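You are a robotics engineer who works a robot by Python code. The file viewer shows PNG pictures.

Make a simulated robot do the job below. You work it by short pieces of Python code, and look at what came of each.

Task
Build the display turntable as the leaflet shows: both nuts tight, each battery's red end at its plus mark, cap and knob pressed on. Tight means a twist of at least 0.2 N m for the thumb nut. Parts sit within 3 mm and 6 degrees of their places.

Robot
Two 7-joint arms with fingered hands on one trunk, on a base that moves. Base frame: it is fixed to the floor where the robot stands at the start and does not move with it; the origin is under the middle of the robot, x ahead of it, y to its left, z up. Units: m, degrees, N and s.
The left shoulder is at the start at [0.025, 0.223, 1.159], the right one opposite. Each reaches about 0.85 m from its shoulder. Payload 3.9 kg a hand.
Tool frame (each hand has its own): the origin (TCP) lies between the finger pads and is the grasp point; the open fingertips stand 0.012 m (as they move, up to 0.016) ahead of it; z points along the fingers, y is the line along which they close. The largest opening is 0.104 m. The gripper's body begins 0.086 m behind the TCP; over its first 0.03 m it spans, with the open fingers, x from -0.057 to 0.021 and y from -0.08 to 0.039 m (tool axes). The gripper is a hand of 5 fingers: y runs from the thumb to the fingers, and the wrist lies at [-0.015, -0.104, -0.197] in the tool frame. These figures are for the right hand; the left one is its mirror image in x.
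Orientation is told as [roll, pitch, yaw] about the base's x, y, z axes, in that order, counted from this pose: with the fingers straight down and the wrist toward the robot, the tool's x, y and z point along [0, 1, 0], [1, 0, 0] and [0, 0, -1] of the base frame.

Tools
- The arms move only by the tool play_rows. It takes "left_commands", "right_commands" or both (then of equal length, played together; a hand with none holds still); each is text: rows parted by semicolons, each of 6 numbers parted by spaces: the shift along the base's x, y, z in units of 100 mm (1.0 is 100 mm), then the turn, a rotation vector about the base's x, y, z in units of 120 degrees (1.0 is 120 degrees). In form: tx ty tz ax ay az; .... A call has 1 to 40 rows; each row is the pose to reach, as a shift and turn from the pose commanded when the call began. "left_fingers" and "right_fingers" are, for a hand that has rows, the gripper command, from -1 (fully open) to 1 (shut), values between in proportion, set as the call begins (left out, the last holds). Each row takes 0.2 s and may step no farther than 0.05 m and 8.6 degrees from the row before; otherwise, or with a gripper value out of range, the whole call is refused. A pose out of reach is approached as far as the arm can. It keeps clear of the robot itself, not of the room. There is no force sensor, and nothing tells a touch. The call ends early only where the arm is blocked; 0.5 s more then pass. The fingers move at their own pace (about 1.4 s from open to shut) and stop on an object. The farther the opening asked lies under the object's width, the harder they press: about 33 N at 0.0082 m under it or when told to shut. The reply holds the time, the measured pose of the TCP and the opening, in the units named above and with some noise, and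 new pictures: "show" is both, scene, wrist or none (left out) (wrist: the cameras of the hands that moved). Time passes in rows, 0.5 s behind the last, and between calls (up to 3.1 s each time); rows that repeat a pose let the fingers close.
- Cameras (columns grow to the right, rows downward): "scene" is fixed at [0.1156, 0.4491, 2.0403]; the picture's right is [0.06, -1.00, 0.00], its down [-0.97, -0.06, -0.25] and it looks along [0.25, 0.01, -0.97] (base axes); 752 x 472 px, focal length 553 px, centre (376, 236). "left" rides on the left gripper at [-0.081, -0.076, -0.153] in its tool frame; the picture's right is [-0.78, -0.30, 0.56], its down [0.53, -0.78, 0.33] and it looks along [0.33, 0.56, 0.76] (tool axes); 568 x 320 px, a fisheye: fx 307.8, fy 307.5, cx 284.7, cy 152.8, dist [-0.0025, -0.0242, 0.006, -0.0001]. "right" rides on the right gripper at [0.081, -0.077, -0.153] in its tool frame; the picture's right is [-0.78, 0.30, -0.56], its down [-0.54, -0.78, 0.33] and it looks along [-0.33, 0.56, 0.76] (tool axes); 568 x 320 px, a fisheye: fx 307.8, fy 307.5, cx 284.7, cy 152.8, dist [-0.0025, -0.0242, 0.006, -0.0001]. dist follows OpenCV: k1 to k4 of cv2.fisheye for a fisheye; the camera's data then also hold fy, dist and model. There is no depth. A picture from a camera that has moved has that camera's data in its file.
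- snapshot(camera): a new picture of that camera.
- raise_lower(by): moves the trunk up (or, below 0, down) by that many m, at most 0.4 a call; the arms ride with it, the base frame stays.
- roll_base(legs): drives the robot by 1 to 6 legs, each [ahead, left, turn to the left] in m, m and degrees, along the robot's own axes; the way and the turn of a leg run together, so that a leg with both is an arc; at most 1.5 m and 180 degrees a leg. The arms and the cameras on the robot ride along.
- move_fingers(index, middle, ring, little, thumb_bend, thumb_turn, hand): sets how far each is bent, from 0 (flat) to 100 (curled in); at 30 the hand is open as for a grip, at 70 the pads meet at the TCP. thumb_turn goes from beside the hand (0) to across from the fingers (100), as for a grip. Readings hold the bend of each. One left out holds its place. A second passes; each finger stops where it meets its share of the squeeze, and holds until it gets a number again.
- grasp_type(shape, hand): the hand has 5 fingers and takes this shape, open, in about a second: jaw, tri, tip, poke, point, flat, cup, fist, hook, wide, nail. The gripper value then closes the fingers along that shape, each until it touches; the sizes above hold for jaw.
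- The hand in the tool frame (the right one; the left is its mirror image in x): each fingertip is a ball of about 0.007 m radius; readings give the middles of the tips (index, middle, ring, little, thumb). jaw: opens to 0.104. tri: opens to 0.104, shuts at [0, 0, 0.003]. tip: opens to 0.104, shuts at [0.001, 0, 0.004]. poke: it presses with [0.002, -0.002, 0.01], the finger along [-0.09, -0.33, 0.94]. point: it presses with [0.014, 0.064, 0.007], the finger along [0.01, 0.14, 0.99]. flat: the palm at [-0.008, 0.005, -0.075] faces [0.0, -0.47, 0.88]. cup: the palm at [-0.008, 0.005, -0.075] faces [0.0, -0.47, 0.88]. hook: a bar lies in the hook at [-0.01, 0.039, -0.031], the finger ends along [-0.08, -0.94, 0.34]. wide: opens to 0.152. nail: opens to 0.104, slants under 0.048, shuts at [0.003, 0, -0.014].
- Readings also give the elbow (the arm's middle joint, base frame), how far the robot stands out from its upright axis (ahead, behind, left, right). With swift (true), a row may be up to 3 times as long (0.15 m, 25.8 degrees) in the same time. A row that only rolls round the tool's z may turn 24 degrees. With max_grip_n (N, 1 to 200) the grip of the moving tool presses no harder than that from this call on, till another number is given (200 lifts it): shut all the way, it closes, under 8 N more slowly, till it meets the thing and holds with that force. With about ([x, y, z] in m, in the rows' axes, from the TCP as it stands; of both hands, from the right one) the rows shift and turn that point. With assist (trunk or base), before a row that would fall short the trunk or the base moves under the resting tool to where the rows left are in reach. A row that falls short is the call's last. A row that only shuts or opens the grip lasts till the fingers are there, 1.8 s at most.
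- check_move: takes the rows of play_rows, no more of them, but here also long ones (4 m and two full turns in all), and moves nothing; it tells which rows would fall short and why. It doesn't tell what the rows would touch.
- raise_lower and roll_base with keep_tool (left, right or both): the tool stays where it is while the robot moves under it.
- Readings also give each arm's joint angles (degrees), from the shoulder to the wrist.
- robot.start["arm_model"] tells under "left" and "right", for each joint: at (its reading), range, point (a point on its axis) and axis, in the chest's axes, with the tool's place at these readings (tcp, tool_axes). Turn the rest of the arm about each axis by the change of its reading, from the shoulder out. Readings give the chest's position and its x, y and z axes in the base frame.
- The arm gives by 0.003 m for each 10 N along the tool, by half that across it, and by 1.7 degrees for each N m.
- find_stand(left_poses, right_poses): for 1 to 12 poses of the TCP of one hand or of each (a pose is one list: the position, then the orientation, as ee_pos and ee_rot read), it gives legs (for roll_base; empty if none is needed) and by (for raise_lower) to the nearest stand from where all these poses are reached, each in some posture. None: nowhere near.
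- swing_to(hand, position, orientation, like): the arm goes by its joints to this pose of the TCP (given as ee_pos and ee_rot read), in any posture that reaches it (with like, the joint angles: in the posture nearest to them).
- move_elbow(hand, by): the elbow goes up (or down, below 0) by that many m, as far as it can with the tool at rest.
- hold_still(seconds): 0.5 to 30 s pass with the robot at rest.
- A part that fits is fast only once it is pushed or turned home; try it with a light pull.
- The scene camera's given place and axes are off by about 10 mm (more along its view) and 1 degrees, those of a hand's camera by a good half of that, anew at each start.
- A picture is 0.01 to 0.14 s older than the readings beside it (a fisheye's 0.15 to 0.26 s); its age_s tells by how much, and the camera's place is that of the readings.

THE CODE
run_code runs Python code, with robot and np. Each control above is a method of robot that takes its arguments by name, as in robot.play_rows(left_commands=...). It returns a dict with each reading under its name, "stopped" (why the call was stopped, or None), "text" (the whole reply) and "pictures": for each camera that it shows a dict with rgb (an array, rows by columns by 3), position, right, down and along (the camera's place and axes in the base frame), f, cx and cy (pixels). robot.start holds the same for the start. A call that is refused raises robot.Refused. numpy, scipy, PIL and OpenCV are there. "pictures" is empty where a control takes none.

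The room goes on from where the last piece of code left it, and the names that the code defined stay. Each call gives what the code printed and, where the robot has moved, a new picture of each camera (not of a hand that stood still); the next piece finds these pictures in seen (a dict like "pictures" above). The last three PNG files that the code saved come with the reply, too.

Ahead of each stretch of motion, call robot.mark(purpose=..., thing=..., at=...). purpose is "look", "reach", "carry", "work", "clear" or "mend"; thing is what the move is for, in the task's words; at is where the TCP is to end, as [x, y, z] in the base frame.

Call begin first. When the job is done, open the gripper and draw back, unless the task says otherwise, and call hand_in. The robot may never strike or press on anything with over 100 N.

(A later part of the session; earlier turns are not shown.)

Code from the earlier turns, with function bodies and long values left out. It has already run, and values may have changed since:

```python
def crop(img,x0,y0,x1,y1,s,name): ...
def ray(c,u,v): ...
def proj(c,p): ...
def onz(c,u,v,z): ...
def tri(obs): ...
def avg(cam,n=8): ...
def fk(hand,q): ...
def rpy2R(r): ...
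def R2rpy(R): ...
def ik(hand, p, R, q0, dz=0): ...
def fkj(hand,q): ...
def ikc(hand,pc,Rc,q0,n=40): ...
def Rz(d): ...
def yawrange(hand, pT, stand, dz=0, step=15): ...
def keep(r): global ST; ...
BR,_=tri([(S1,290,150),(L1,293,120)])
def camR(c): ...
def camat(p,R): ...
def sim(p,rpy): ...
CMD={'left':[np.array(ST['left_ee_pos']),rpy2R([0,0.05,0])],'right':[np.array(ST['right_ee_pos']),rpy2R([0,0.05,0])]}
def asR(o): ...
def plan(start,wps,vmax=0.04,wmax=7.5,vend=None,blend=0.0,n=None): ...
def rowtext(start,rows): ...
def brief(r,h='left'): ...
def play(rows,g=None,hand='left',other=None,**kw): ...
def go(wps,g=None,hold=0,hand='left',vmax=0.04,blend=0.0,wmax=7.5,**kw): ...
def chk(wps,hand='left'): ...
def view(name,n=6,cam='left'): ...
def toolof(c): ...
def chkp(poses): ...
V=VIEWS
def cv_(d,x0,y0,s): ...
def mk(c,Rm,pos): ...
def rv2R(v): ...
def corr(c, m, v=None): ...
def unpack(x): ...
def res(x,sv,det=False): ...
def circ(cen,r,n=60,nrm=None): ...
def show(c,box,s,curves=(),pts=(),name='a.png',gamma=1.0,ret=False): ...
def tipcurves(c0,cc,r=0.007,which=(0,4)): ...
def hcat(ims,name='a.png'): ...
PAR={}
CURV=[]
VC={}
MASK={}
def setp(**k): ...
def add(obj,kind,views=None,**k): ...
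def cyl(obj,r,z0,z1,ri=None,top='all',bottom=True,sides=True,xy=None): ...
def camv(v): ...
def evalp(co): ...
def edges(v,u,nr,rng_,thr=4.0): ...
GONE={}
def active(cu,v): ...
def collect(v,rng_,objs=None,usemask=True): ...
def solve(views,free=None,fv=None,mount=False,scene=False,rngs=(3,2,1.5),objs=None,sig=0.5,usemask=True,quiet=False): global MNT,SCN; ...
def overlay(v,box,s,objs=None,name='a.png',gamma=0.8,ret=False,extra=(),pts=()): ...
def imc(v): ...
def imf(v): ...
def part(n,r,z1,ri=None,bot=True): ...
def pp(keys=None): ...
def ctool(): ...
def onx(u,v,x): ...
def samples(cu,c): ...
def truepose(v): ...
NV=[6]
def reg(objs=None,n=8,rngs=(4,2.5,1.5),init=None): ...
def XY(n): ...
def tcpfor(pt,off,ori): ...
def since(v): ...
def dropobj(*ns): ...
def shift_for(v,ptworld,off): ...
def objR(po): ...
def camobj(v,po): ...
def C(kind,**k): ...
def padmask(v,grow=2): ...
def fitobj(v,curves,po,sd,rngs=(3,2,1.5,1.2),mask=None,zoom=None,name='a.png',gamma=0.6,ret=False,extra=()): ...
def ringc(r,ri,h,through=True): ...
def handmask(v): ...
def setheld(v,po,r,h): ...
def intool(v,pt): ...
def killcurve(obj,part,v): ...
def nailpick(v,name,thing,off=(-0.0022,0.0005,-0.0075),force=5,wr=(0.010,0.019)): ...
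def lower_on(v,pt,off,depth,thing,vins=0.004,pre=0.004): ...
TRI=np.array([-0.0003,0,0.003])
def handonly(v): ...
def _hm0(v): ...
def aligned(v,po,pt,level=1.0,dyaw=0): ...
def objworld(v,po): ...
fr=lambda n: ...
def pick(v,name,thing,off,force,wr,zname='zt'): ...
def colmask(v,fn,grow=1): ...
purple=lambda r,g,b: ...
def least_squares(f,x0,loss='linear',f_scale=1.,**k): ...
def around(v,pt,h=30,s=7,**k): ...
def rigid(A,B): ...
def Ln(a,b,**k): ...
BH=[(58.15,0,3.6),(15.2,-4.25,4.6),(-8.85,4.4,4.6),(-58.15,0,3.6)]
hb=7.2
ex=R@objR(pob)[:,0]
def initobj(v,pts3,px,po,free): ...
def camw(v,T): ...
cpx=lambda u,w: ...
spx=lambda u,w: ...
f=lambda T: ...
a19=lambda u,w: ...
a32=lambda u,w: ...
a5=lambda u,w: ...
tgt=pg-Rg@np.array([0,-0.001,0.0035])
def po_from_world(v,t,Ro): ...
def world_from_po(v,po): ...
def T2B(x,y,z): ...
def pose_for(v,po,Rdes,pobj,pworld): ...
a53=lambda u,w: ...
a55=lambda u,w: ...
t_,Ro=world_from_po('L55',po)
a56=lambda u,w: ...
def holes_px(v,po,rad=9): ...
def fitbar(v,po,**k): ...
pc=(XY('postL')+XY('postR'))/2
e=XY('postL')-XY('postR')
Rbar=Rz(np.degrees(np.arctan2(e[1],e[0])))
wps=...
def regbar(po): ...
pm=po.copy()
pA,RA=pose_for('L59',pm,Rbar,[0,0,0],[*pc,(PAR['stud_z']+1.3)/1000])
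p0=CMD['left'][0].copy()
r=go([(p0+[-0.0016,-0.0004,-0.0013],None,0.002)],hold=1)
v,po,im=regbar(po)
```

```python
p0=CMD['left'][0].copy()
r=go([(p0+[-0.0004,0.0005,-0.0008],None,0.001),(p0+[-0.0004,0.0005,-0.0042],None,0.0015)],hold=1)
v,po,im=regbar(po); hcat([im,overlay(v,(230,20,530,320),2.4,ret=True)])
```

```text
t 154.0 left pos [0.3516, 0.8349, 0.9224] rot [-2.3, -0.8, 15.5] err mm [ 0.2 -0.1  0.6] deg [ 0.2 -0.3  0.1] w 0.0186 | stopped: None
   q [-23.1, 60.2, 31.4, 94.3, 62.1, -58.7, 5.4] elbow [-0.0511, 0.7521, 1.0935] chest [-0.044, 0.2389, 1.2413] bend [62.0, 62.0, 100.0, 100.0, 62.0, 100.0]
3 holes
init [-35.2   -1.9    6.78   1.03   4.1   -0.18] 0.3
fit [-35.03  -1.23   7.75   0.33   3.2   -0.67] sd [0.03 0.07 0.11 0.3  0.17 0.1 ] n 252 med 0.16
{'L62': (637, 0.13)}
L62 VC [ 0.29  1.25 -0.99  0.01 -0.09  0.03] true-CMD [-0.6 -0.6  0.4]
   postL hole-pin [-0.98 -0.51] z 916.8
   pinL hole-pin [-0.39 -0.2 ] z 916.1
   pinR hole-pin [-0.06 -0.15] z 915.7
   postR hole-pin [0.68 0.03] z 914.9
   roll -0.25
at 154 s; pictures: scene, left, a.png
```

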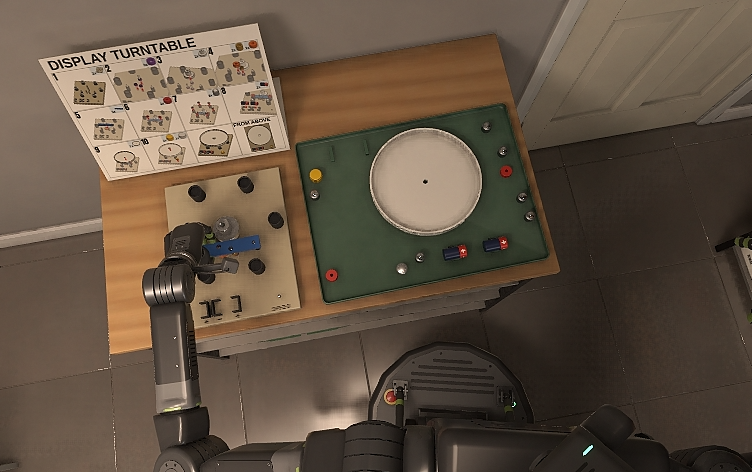

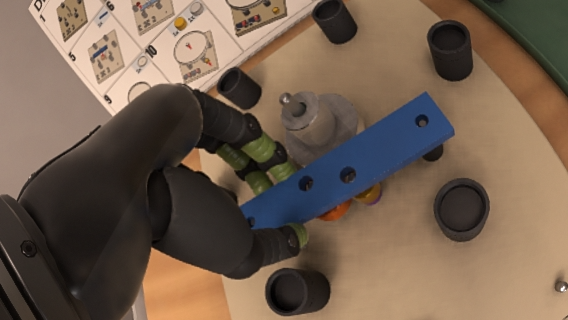

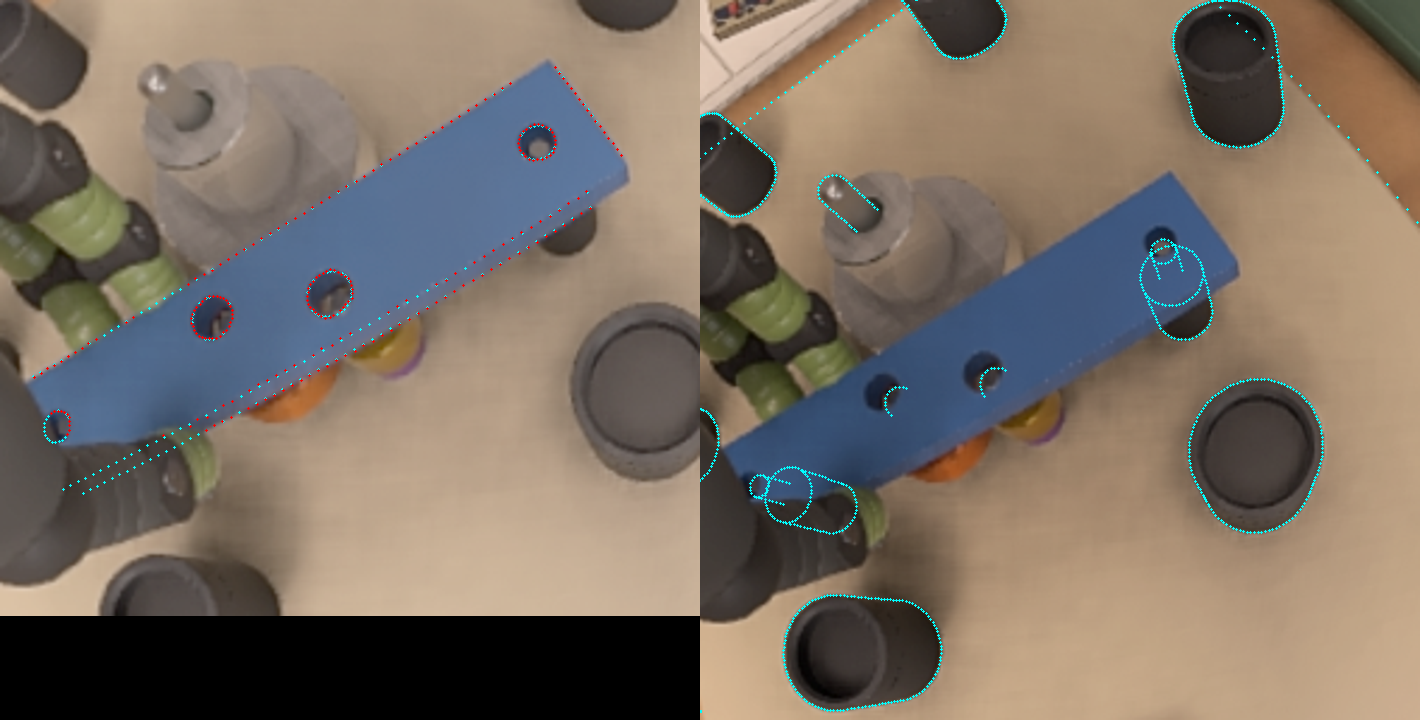

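```python
p0=CMD['left'][0].copy(); Rn=rv2R(np.radians([-0.5,-0.1,-0.4]))@CMD['left'][1]
r=go([(p0+[0.0004,0.0002,-0.0095],Rn,0.003)],hold=1)
v,po,im=regbar(po); hcat([im,overlay(v,(230,20,530,320),2.4,ret=True)])
```

```text
t 155.3 left pos [0.3522, 0.8341, 0.9124] rot [-2.8, -0.6, 15.1] err mm [ 0.4 -1.1  0.1] deg [ 0.2 -0.1  0.1] w 0.0189 | stopped: None
   q [-22.1, 59.9, 29.7, 92.9, 62.8, -57.4, 4.0] elbow [-0.0481, 0.7523, 1.0905] chest [-0.0442, 0.2388, 1.2413] bend [62.0, 62.0, 100.0, 100.0, 62.0, 100.0]
3 holes
init [-34.52  -1.04   7.75   0.33   2.29  -0.32] 0.42
fit [-34.4   -1.1    7.64   0.24   2.58  -0.79] sd [0.04 0.08 0.12 0.31 0.2  0.11] n 247 med 0.23
{'L63': (607, 0.13)}
L63 VC [-0.72  1.24 -1.11  0.01 -0.01  0.  ] true-CMD [ 0.2 -0.9 -0.4]
   postL hole-pin [0.55 0.04] z 905.7
   pinL hole-pin [0.66 0.16] z 905.9
   pinR hole-pin [0.69 0.23] z 905.9
   postR hole-pin [0.88 0.21] z 906.1
   roll -0.28
at 155 s; pictures: scene, left, a.png
```

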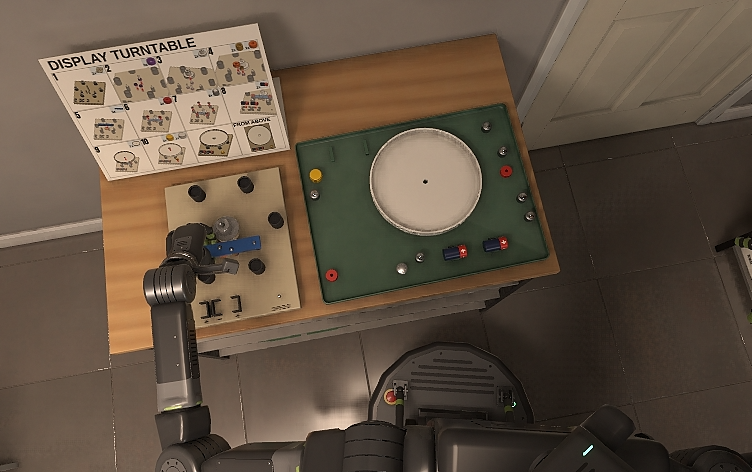

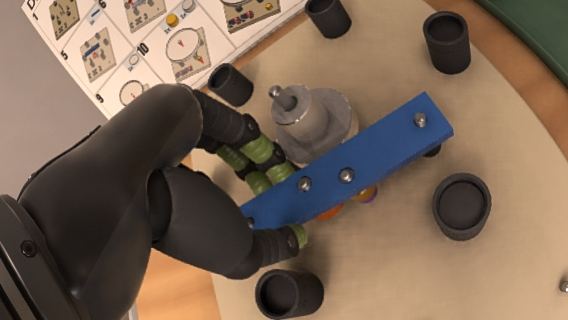

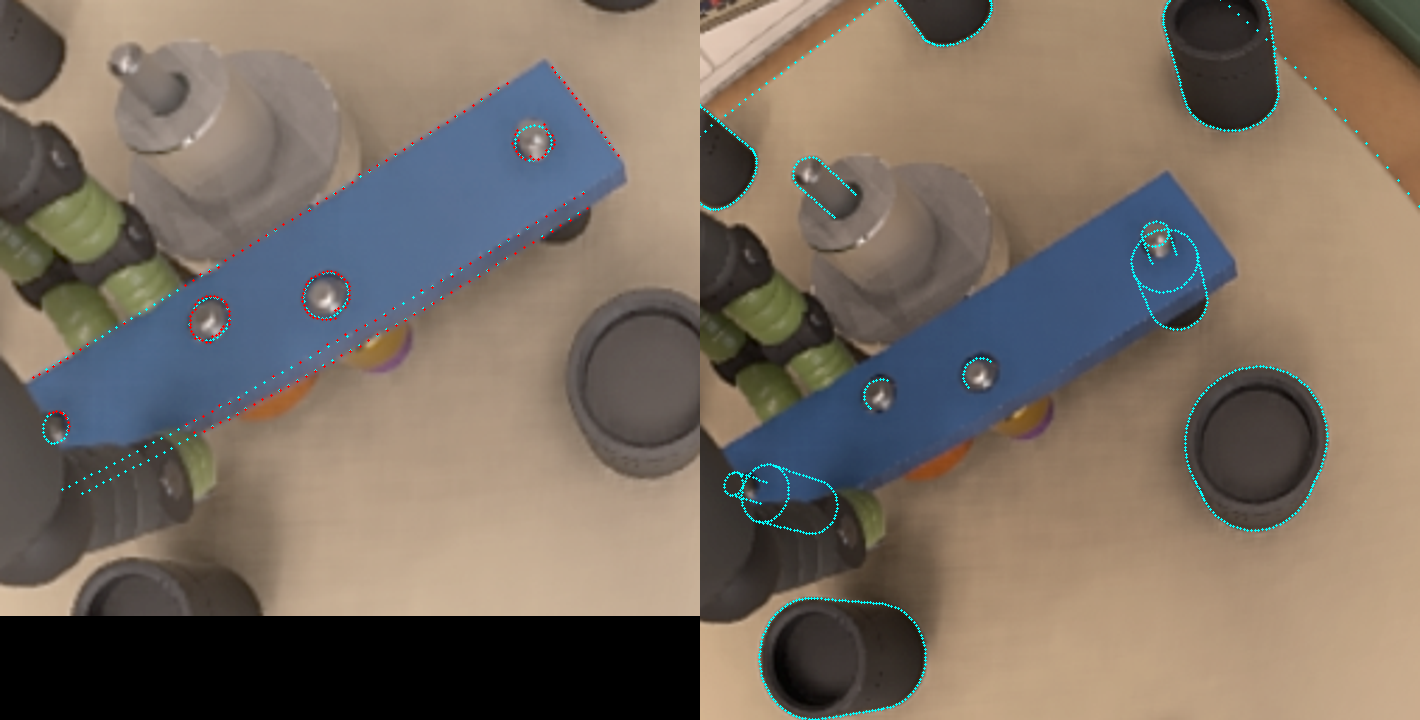

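```python
robot.mark(purpose="clear",thing="blue bridge",at=(CMD['left'][0]+[0,0,0.055]).round(3).tolist())
r=play([tuple(CMD['left'])],g=0.24)
v,po,im=regbar(po)
# the bridge now belongs to the fixed model
for cu in CURV:
    if cu['obj'] in('postLT','postRT','postLS','postRS','pinL','pinR'): cu['views']=[x for x in cu['views'] if int(x[1:])<59]
    if cu['obj'] in('postL','postR'): cu['views']=[x for x in V if x[0]!='L' or int(x[1:])<59]
t_,Ro=world_from_po(v,po); setp(bT_z=t_[2]+hb)
for i,(a,b) in enumerate([(70.2,-14.1),(70.2,14.1),(-70.2,14.1),(-70.2,-14.1)]):
    q=t_+Ro@[a,b,0]; setp(**{'B%d_x'%i:q[0],'B%d_y'%i:q[1]})
p0=CMD['left'][0].copy()
tgt=tcpfor([*XY('nutL'),0.895],TRI,8)
wps=[(p0+[0,0,0.05],15,0.025),(p0+[-0.015,-0.06,0.058],12),(tgt+[0,0.03,0.05],8),(tgt+[0,0,0.012],8,0.025),(tgt,8,0.008)]
chk(wps)
robot.mark(purpose="reach",thing="first thumb nut",at=tgt.round(3).tolist())
r=go(wps,hold=1); print(r['left_fingertips'])
v=reg(); print('nut bottom in tool',intool(v,[*XY('nutL'),PAR['zt']/1000]))
hcat([im,overlay(v,(230,130,380,290),4.5,gamma=0.7,ret=True)])
```

```text
t 157.0 left pos [0.3522, 0.8347, 0.9124] rot [-2.8, -0.6, 15.1] err mm [ 0.4 -0.5  0.1] deg [ 0.2 -0.1  0.1] w 0.0408 | stopped: None
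   q [-22.3, 59.7, 29.9, 92.8, 62.9, -57.4, 3.8] elbow [-0.0466, 0.7506, 1.0902] chest [-0.0441, 0.2389, 1.2413] bend [55.0, 55.0, 96.0, 97.0, 54.0, 100.0]
3 holes
init [-34.99  -0.53   7.64   0.24   2.36  -0.24] 0.36
fit [-34.96  -0.78   7.34   0.17   2.79  -0.68] sd [0.04 0.08 0.12 0.28 0.18 0.1 ] n 261 med 0.2
{'L64': (601, 0.14)}
L64 VC [ 0.62  0.14  0.77 -0.01 -0.08  0.09] true-CMD [-0.6 -0.7 -0.9]
   postL hole-pin [ 0.09 -0.16] z 905.8
   pinL hole-pin [0.3 0. ] z 905.9
   pinR hole-pin [0.39 0.06] z 905.8
   postR hole-pin [0.68 0.08] z 905.9
   roll -0.39
Traceback (most recent call last):
  File "code83", line 8, in <module>
    if cu['obj'] in('postL','postR'): cu['views']=[x for x in V if x[0]!='L' or int(x[1:])<59]
                                                                                ~~~^^^^^^^
ValueError: invalid literal for int() with base 10: '4b'
at 157 s; pictures: scene, left
```

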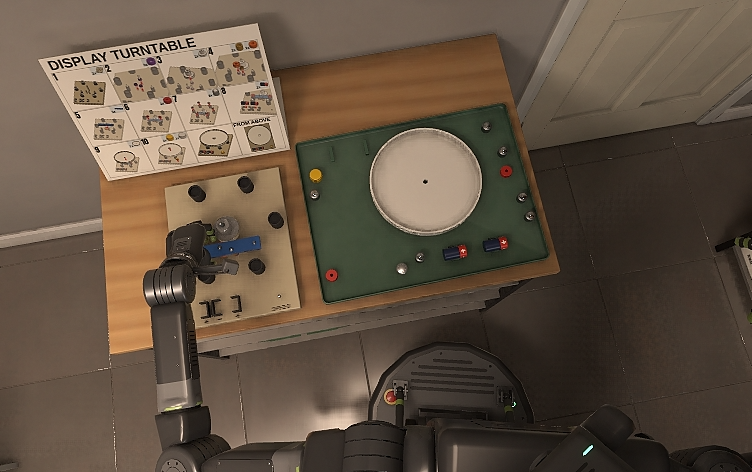

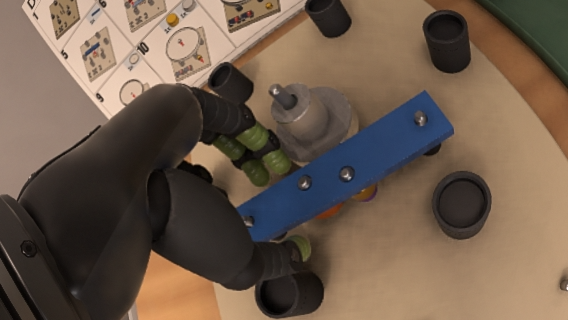

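```python
def vnum(x): return int(''.join(ch for ch in x[1:] if ch.isdigit()))
def until(objs,n):
    for cu in CURV:
        if cu['obj'] in objs: cu['views']=[x for x in (cu['views'] if cu['views'] is not None else list(V)) if x[0]!='L' or vnum(x)<n]
until(('postLT','postRT','postLS','postRS','pinL','pinR','postL','postR'),59)
t_,Ro=world_from_po('L64',po); setp(bT_z=t_[2]+hb)
for i,(a,b) in enumerate([(70.2,-14.1),(70.2,14.1),(-70.2,14.1),(-70.2,-14.1)]):
    q=t_+Ro@[a,b,0]; setp(**{'B%d_x'%i:q[0],'B%d_y'%i:q[1]})
p0=CMD['left'][0].copy()
tgt=tcpfor([*XY('nutL'),0.895],TRI,8)
wps=[(p0+[0,0,0.05],15,0.025),(p0+[-0.015,-0.06,0.058],12),(tgt+[0,0.03,0.05],8),(tgt+[0,0,0.012],8,0.025),(tgt,8,0.008)]
chk(wps)
robot.mark(purpose="reach",thing="first thumb nut",at=tgt.round(3).tolist())
r=go(wps,hold=1); print(r['left_fingertips'])
v=reg(); print('nut bottom in tool',intool(v,[*XY('nutL'),PAR['zt']/1000]))
overlay(v,(230,130,380,290),6,gamma=0.7)
```

```text
13 ['every row is in reach', 'left fingertips at the last pose, as now bent (base frame): [[0.348, 0.574, 0.895], [0.346, 0.591, 0.894], [0.31, 0.602, 0.954], [0.308, 0.613, 0.96], [0.293, 0.574, 0.895]]']
t 160.7 left pos [0.3205, 0.5792, 0.8986] rot [-0.2, -0.2, 8.3] err mm [-0.   0.2  0.6] deg [-0.2 -0.2  0.3] w 0.0403 | stopped: None
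   q [-18.3, 54.1, 3.3, 133.2, 28.6, -72.1, 42.5] elbow [-0.0456, 0.7275, 1.0534] chest [-0.0452, 0.2378, 1.2408] bend [55.0, 55.0, 95.0, 96.0, 54.0, 100.0]
[[-0.0085, 0.0269, 0.0037], [0.0087, 0.0273, 0.0039], [0.0249, -0.0066, -0.0559], [0.0374, -0.0072, -0.0627], [0.0, -0.0275, 0.0028]]
{'L65': (240, 0.17)}
L65 VC [-0.24 -0.61 -0.28 -0.01 -0.04  0.01] true [319.9 578.3 896.9] [-0.2  -0.14  8.21] true-CMD [-0.7 -0.7 -1.1]
nut bottom in tool [ 0.3857  0.6805 32.9841]
at 161 s; pictures: scene, left, a.png
```

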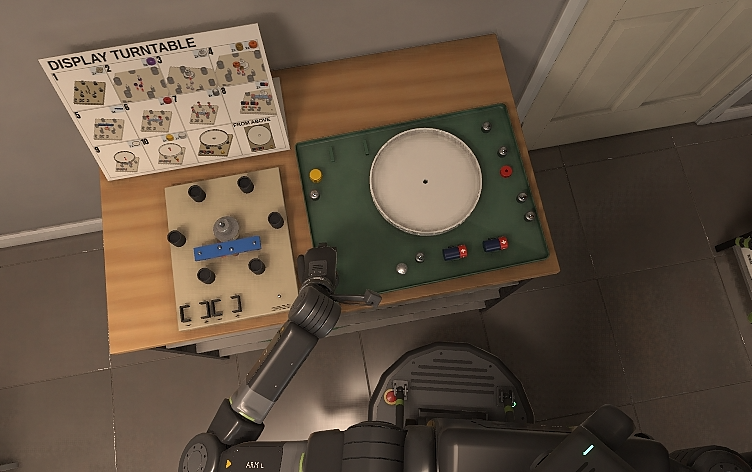

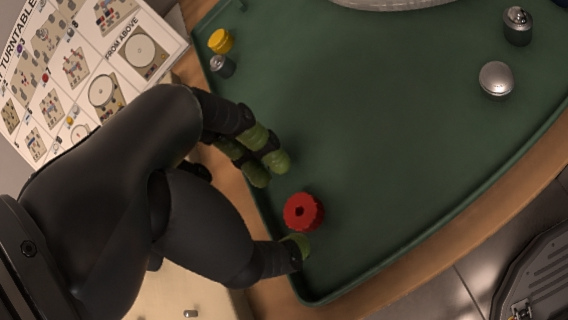

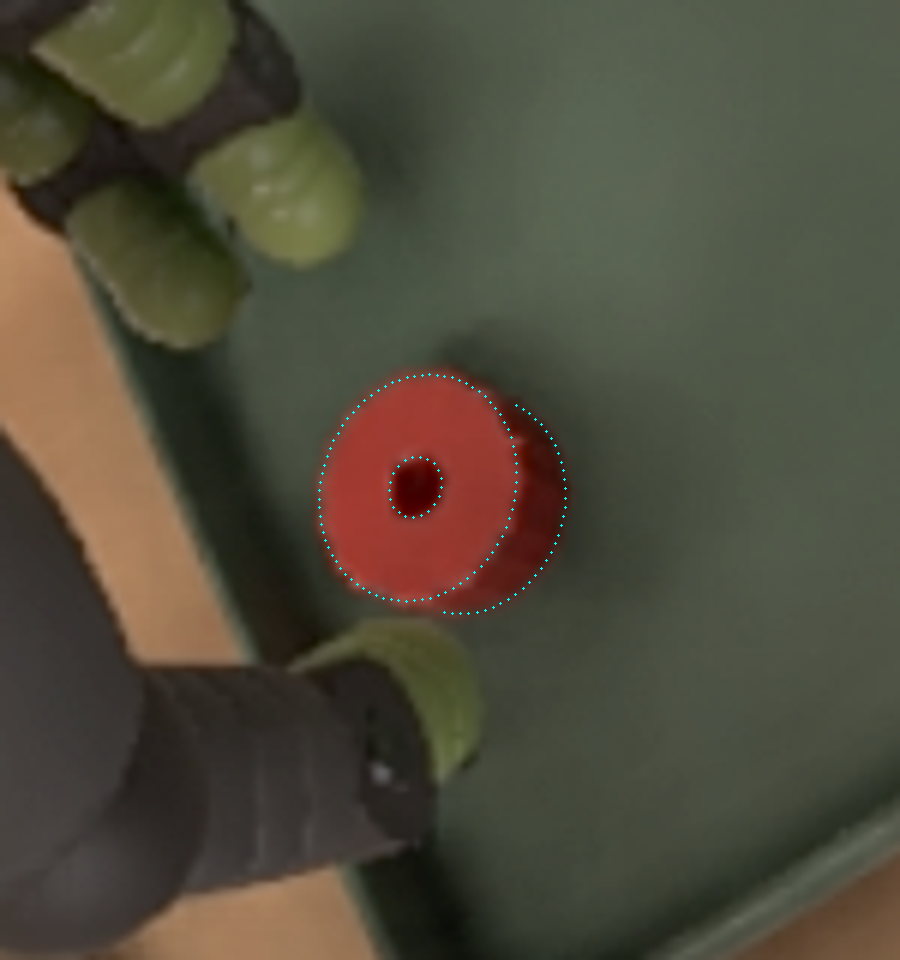

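```python
overlay('L65',None,2) if False else None
```

```text
at 161 s; pictures: none, as the robot has not moved
```

```python
overlay('L65',(0,0,568,320),2,name='a.png')
s=avg('scene',4); show(s,(100,80,600,400),2.4,name='b.png')
for nm in ['postL','postR']:
    for y in [150,120,90,0,-90,-120,-140]:
        print(nm,y,chkp([([*XY(nm),0.93],y)])[:200])
```

```text
postL 150 every row is in reach
postL 120 every row is in reach
postL 90 every row is in reach
postL 0 every row is in reach
postL -90 every row is in reach
postL -120 left hand would fall short: row 1 (row 1: joint 6 at its end (1 is at the shoulder); short by 0.014 m and 6.0 degrees; the last pose is in reach with the trunk moved by -0.05 m; with assist the robot 
postL -140 left hand would fall short: row 1 (row 1: joint 6, 7 at its end (1 is at the shoulder); short by 0.011 m and 6.0 degrees; the last pose is in reach with the trunk moved by -0.05 m; with assist the rob
postR 150 every row is in reach
postR 120 every row is in reach
postR 90 every row is in reach
postR 0 every row is in reach
postR -90 every row is in reach
postR -120 every row is in reach
postR -140 every row is in reach
at 161 s; pictures: scene, a.png, b.png
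```

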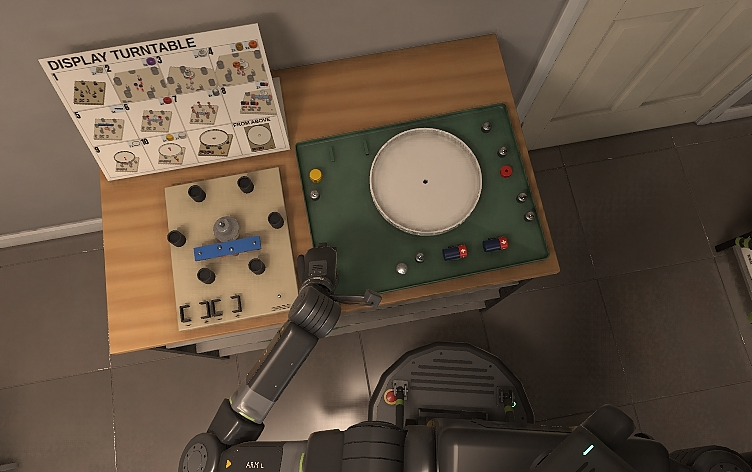

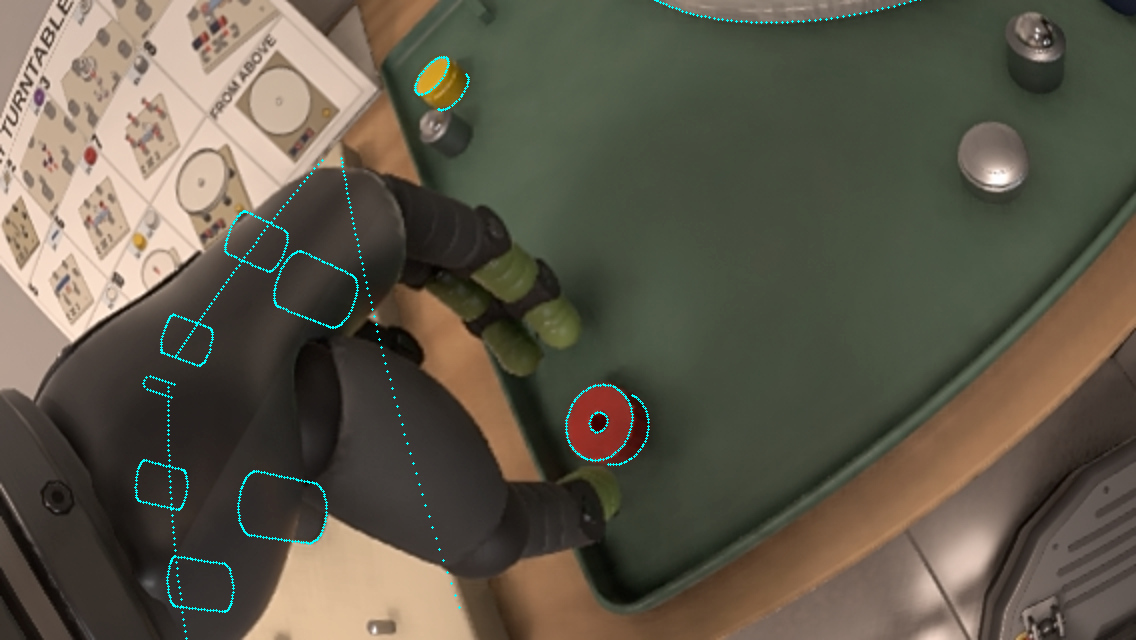

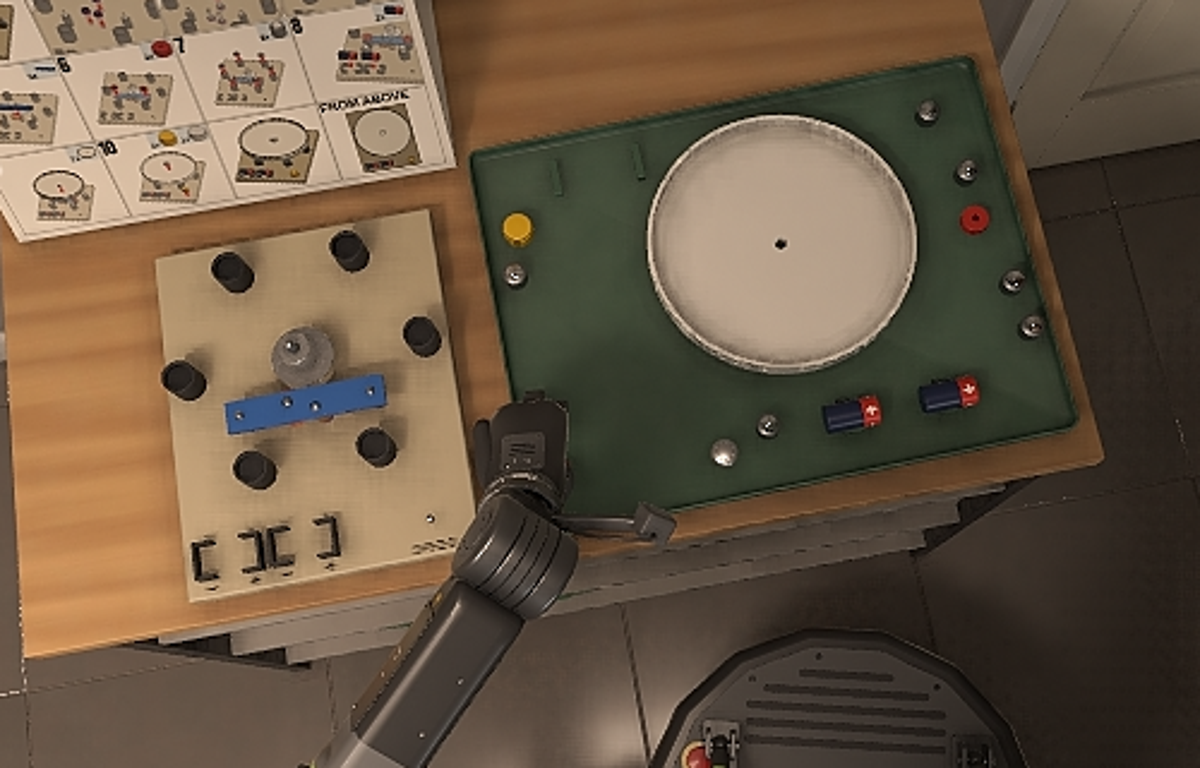

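```python
def pick(v,name,thing,off,force,wr,zname='zt',nh=4,doreg=True):
    d=shift_for(v,[*XY(name),PAR[zname]/1000],np.array(off)/1000); print('shift',d)
    p0=CMD['left'][0].copy()
    robot.mark(purpose="reach",thing=thing,at=(p0+d).round(3).tolist())
    r=go([(p0+[d[0],d[1],d[2]*0.4],None,0.012),(p0+d,None,0.008)])
    r=play([tuple(CMD['left'])]*nh,g=1,max_grip_n=force); print(r['left_fingertips'])
    GONE[name]=len(V); v=reg(); print(name,'in tool',intool(v,[*XY(name),PAR[zname]/1000]))
    assert wr[0]<r['left_gripper_width']<wr[1]
    return v
print(GONE,len(V),NV)
v=pick('L65','nutL','thumb nut',(0,0.5,11.8),14,(0.015,0.027))
overlay(v,(180,100,420,280),4,name='a.png')
```

```text
{'sp3': 12, 'sp4': 18, 'sp2': 22, 'sp1': 27, 'wheel': 34, 'brass': 41, 'orange': 47, 'barg': 52, 'bar': 52} 77 [66]
shift [ 0.0002  0.0003 -0.0212]
t 161.8 left pos [0.3202, 0.5799, 0.8766] rot [-0.2, -0.1, 8.1] err mm [-0.5  0.6 -0.2] deg [-0.2 -0.1  0.1] w 0.0403 | stopped: None
   q [-18.9, 52.3, 1.1, 130.9, 25.6, -69.2, 41.9] elbow [-0.0495, 0.7229, 1.0451] chest [-0.0452, 0.2377, 1.2408] bend [55.0, 55.0, 95.0, 96.0, 54.0, 100.0]
t 164.0 left pos [0.3203, 0.5799, 0.877] rot [-0.2, -0.1, 8.1] err mm [-0.4  0.6  0.2] deg [-0.2 -0.1  0.1] w 0.0186 | stopped: None
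   q [-18.9, 52.3, 1.2, 130.9, 25.6, -69.3, 41.9] elbow [-0.0495, 0.7229, 1.0451] chest [-0.0452, 0.2377, 1.2408] bend [64.0, 65.0, 100.0, 100.0, 61.0, 100.0]
[[-0.0081, 0.015, 0.004], [0.0086, 0.0145, 0.0038], [0.0254, -0.0062, -0.063], [0.0361, -0.0072, -0.068], [-0.0014, -0.0182, 0.0031]]
{'L66': (118, 0.28)}
L66 VC [-0.49  0.07  0.55  0.13  0.02 -0.  ] true [320.  578.3 876.5] [-0.13 -0.05  8.21] true-CMD [-0.8 -1.  -0.3]
nutL in tool [ 0.3318  0.6452 12.6371]
at 164 s; pictures: scene, left, a.png
```

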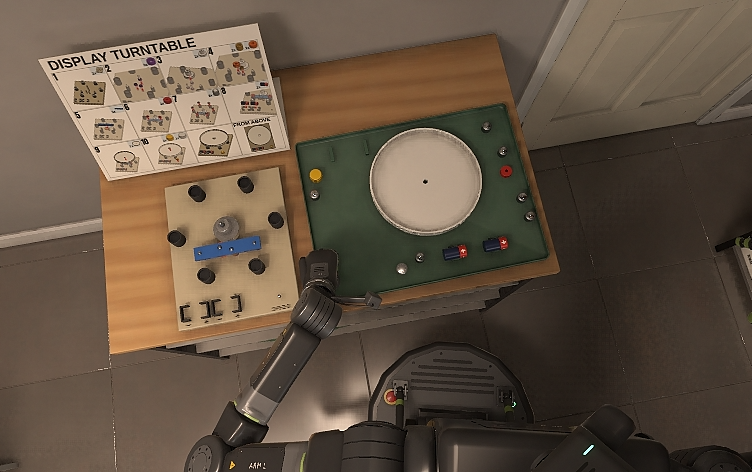

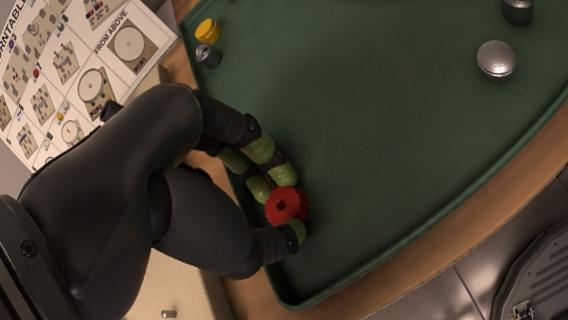

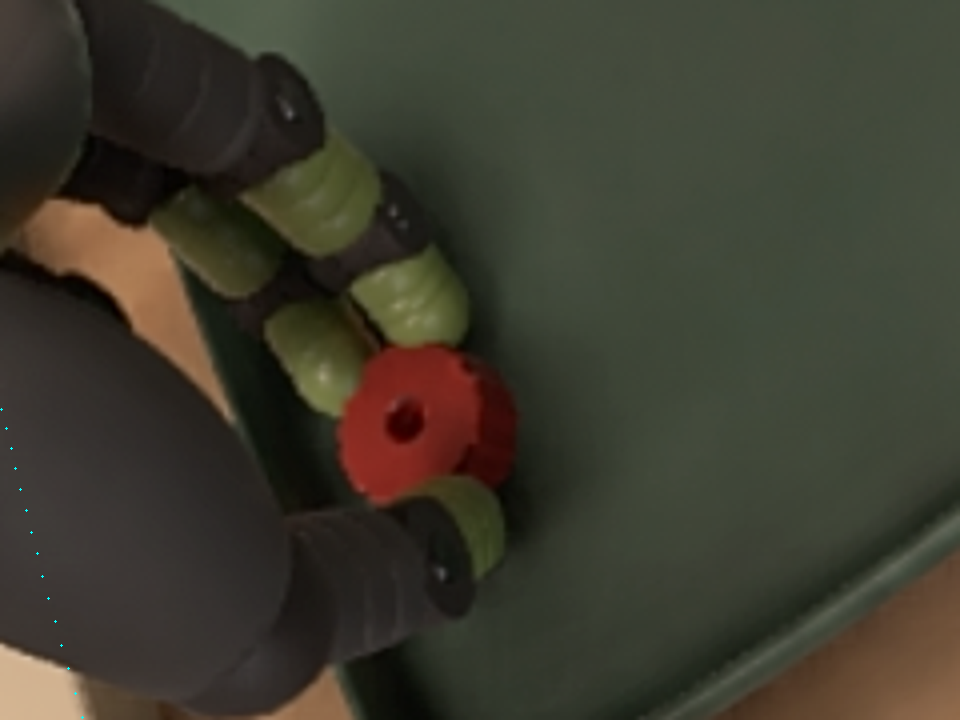

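```python
NUT=ringc(12.6,3.3,11.2,through=False)
po,im=fitobj(v,NUT,[0.3,0.6,12.0,0,0],[2,2,1.5,4,4],mask=handonly(v),zoom=((245,165,325,245),10),ret=True); im.save('a.png')
poN=po; print(objworld(v,po))
```

```text
fit [-0.57 -0.59 11.    0.07  0.13] sd [0.29 0.31 0.48 0.88 0.62] n 110 med 0.32
(array([319.497 , 577.5948, 865.5468]), array([0.0171, 0.0066]))
at 164 s; pictures: a.png
```

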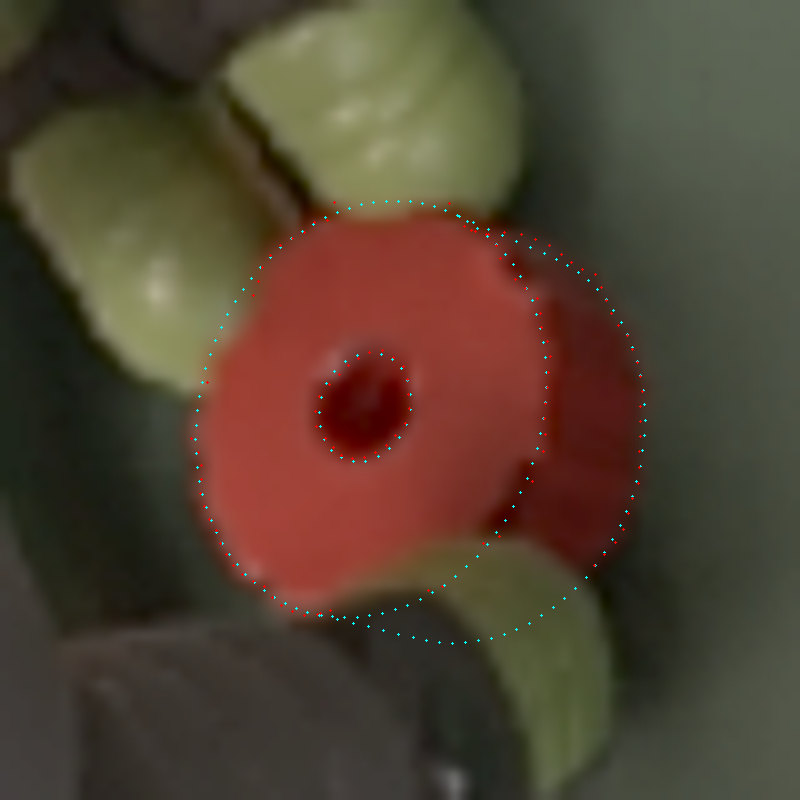

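```python
p0=CMD['left'][0].copy(); P=XY('postL')
wps=[(p0+[0,0,0.03],None,0.02),([0.325,0.68,0.965],55),([P[0],P[1]-0.02,0.965],125),([P[0],P[1],0.95],130,0.012)]
chk(wps)
rows=plan(CMD['left'],wps)
# path + stroke check
allr=rows[::3]+[(np.array([*P,0.928]),asR(y)) for y in range(130,-111,-20)]
print(robot.check_move(left_commands=rowtext(CMD['left'],allr))['text'][:600])
```

```text
21 ['every row is in reach', 'left fingertips at the last pose, as now bent (base frame): [[0.343, 0.873, 0.947], [0.329, 0.861, 0.946], [0.33, 0.835, 1.013], [0.322, 0.827, 1.018], [0.358, 0.842, 0.947]]']
left hand would fall short: row 20 (row 20: the arm is stretched; short by 0.001 m and 16.0 degrees; the last pose is in reach with the trunk moved by -0.05 m; with assist the robot looks for a place from which the rows are in reach)
left fingertips at the last pose, as now bent (base frame): [[0.332, 0.845, 0.925], [0.349, 0.84, 0.924], [0.371, 0.853, 0.991], [0.382, 0.85, 0.996], [0.351, 0.874, 0.925]]
at 164 s; pictures: scene
```

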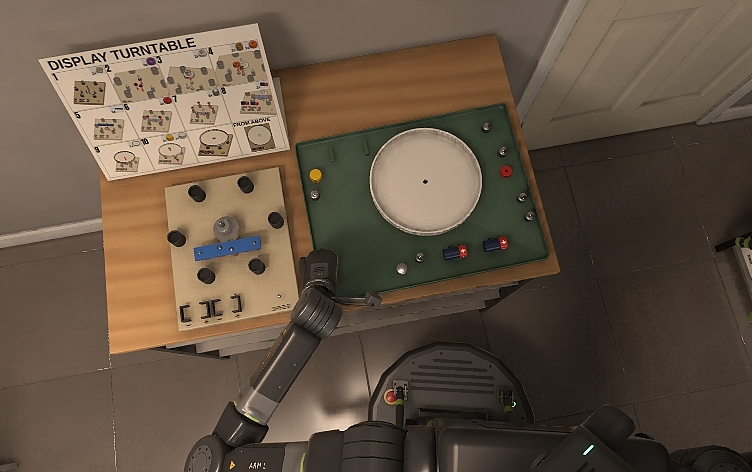

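```python
robot.mark(purpose="carry",thing="thumb nut",at=[round(P[0],3),round(P[1],3),0.93])
r=go(wps,hold=1); print(r['left_fingertips'])
v='L%d'%NV[0]; NV[0]+=1; view(v,8); VC[v]=np.zeros(6)
po,im=fitobj(v,NUT,[-0.05,-0.1,12.0,0,0],[1.5,1.5,0.7,4,4],mask=handonly(v),zoom=((245,165,325,245),8),ret=True); im.save('b.png')
setheld(v,po,12.6,11.2); MASK[v]=handmask(v)|handonly(v); solve([v],free=[],rngs=(4,2.5,1.5))
print(VC[v],'stud top in tool',intool(v,[*XY('postL'),PAR['stud_z']/1000]),objworld(v,po))
overlay(v,(0,0,568,320),2.2,name='a.png')
```

```text
t 169.1 left pos [0.3464, 0.856, 0.9494] rot [0.0, -0.3, 129.9] err mm [ 1.2 -0.8 -0.6] deg [ 0.2  0.2 -0.1] w 0.018 | stopped: None
   q [42.0, 67.1, -39.4, 77.6, 42.9, -114.8, 125.5] elbow [0.0995, 0.7603, 1.1496] chest [-0.044, 0.2381, 1.2417] bend [65.0, 65.0, 100.0, 100.0, 62.0, 100.0]
[[-0.0094, 0.0143, 0.0037], [0.008, 0.0139, 0.0043], [0.0248, -0.0044, -0.065], [0.037, -0.0048, -0.0696], [-0.0001, -0.0179, 0.0033]]
fit [-0.74 -0.09 12.19  1.14 -4.21] sd [0.21 0.24 0.38 0.65 0.55] n 129 med 0.27
{'L67': (329, 0.17)}
[ 1.4246  1.7769 -0.6289  0.0842  0.0164  0.0877] stud top in tool [ 2.3251  1.7775 30.054 ] (array([348.7849, 857.2905, 936.5842]), array([-3.8387, -1.9846]))
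at 169 s; pictures: scene, left, b.png, a.png
```

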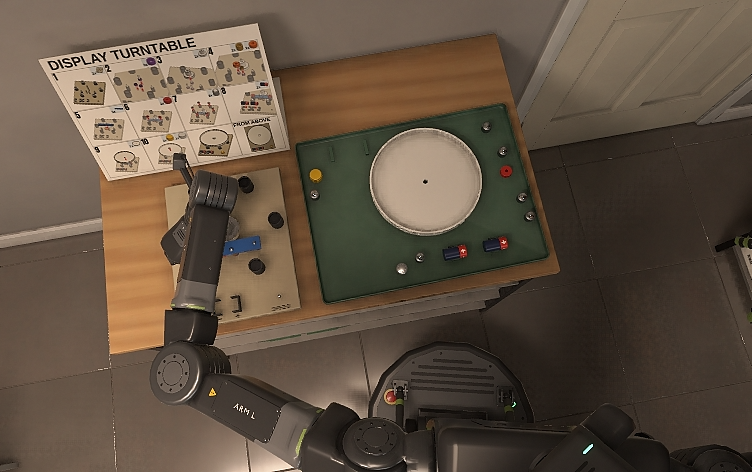

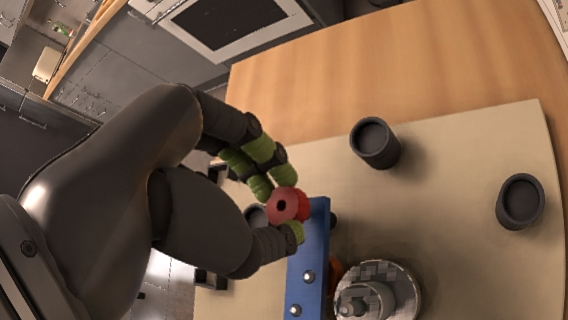

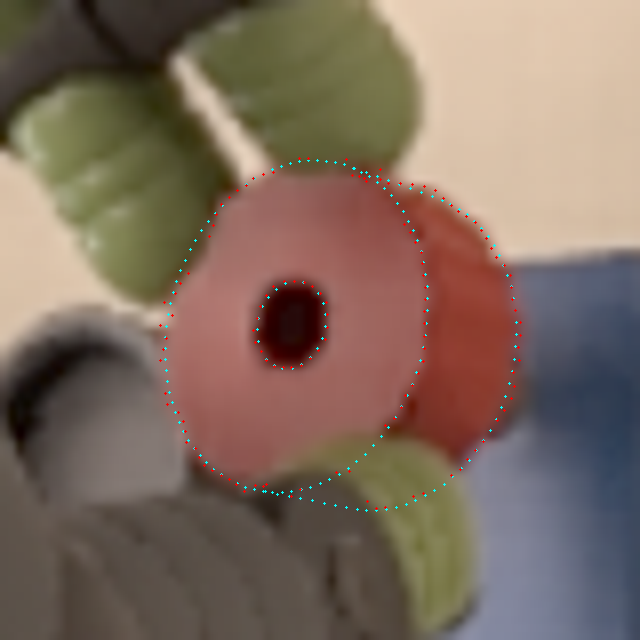

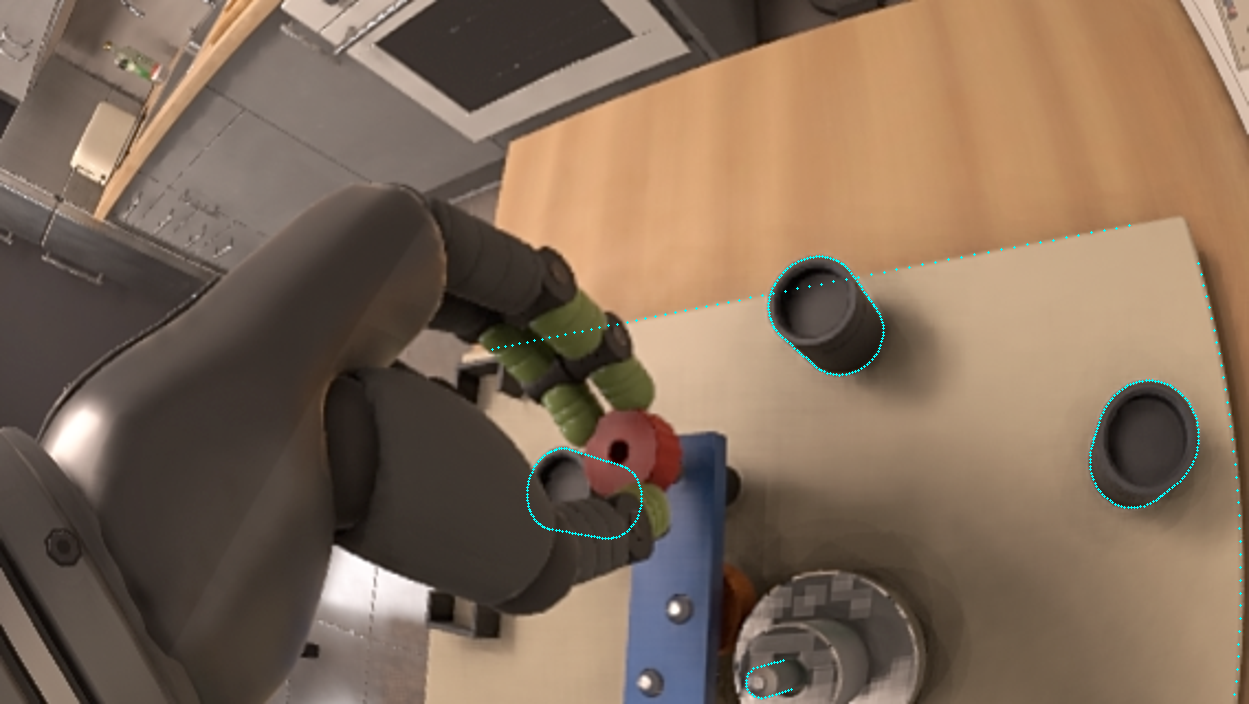

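```python
print(sorted({(c['obj'],str(c['views'][:1]) if c['views'] else None,str(c['views'][-1:]) if c['views'] else None) for c in CURV}))
def seg(a,b,n=40): return np.linspace(a,b,n)
def W3(n,z): return np.array([*XY(n),(PAR[z] if isinstance(z,str) else z)/1000])
BR=[seg(W3('B%d'%i,'bT_z'),W3('B%d'%((i+1)%4),'bT_z')) for i in range(4)]
ex=BR+[circ(W3(n,917),0.004) for n in('pinL','pinR')]+[circ(W3('postL','stud_z'),0.003)]+[circ(W3('shaft','ht_z'),0.0134),circ(W3('shaft','wt_z'),0.0278)]
overlay(v,(250,170,430,320),6,extra=[(e,(255,255,0)) for e in ex],name='a.png')
```

```text
Traceback (most recent call last):
  File "code94", line 1, in <module>
    print(sorted({(c['obj'],str(c['views'][:1]) if c['views'] else None,str(c['views'][-1:]) if c['views'] else None) for c in CURV}))
          ~~~~~~^^^^^^^^^^^^^^^^^^^^^^^^^^^^^^^^^^^^^^^^^^^^^^^^^^^^^^^^^^^^^^^^^^^^^^^^^^^^^^^^^^^^^^^^^^^^^^^^^^^^^^^^^^^^^^^^^^^^^
TypeError: '<' not supported between instances of 'str' and 'NoneType'
at 169 s; pictures: none, as the robot has not moved
```

```python
print(sorted({(c['obj'],str(c['views'][:1]) if c['views'] else '',str(c['views'][-1:]) if c['views'] else '') for c in CURV}))
def seg(a,b,n=40): return np.linspace(a,b,n)
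def W3(n,z): return np.array([*XY(n),(PAR[z] if isinstance(z,str) else z)/1000])
BR=[seg(W3('B%d'%i,'bT_z'),W3('B%d'%((i+1)%4),'bT_z')) for i in range(4)]
ex=BR+[circ(W3(n,917),0.004) for n in('pinL','pinR')]+[circ(W3('postL','stud_z'),0.003)]+[circ(W3('shaft','ht_z'),0.0134),circ(W3('shaft','wt_z'),0.0278)]
overlay(v,(250,170,430,320),6,extra=[(e,(255,255,0)) for e in ex],name='a.png')
```

```text
[('bar', '', ''), ('base', "['L0']", "['L599']"), ('brass', '', ''), ('brass', "['L19']", "['L599']"), ('brass', "['L3']", "['L399']"), ('cupBL', '', ''), ('cupBR', '', ''), ('cupFL', '', ''), ('cupFR', '', ''), ('cupL', '', ''), ('cupR', '', ''), ('knob', '', ''), ('knob', "['L3']", "['L399']"), ('nutL', '', ''), ('nutL', "['L3']", "['L399']"), ('nutR', '', ''), ('nutR', "['L3']", "['L399']"), ('orange', '', ''), ('orange', "['L3']", "['L399']"), ('pinL', "['L1']", "['L22']"), ('pinL', "['L1']", "['L38']"), ('pinL', "['L1']", "['L58']"), ('pinR', "['L1']", "['L17']"), ('pinR', "['L1']", "['L34']"), ('pinR', "['L1']", "['L58']"), ('platter', '', ''), ('postL', "['L0']", "['L58']"), ('postLS', "['L1']", "['L58']"), ('postLT', "['L1']", "['L58']"), ('postR', "['L0']", "['L58']"), ('postRS', "['L1']", "['L58']"), ('postRT', "['L1']", "['L58']"), ('shaft', "['L1']", "['L12']"), ('shaft', "['L1']", "['L26']"), ('shaft', "['L1']", "['L399']"), ('shaft', "['L31']", "['L599']"), ('sp1', '', ''), ('sp1', "['L3']", "['L399']"), ('sp2', '', ''), ('sp2', "['L3']", "['L399']"), ('sp3', '', ''), ('sp3', "['L3']", "['L399']"), ('sp4', "['L8']", "['L599']"), ('wheel', '', ''), ('wheel', "['L25']", "['L25']"), ('wheel', "['L25']", "['L5']")]
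at 169 s; pictures: a.png
```

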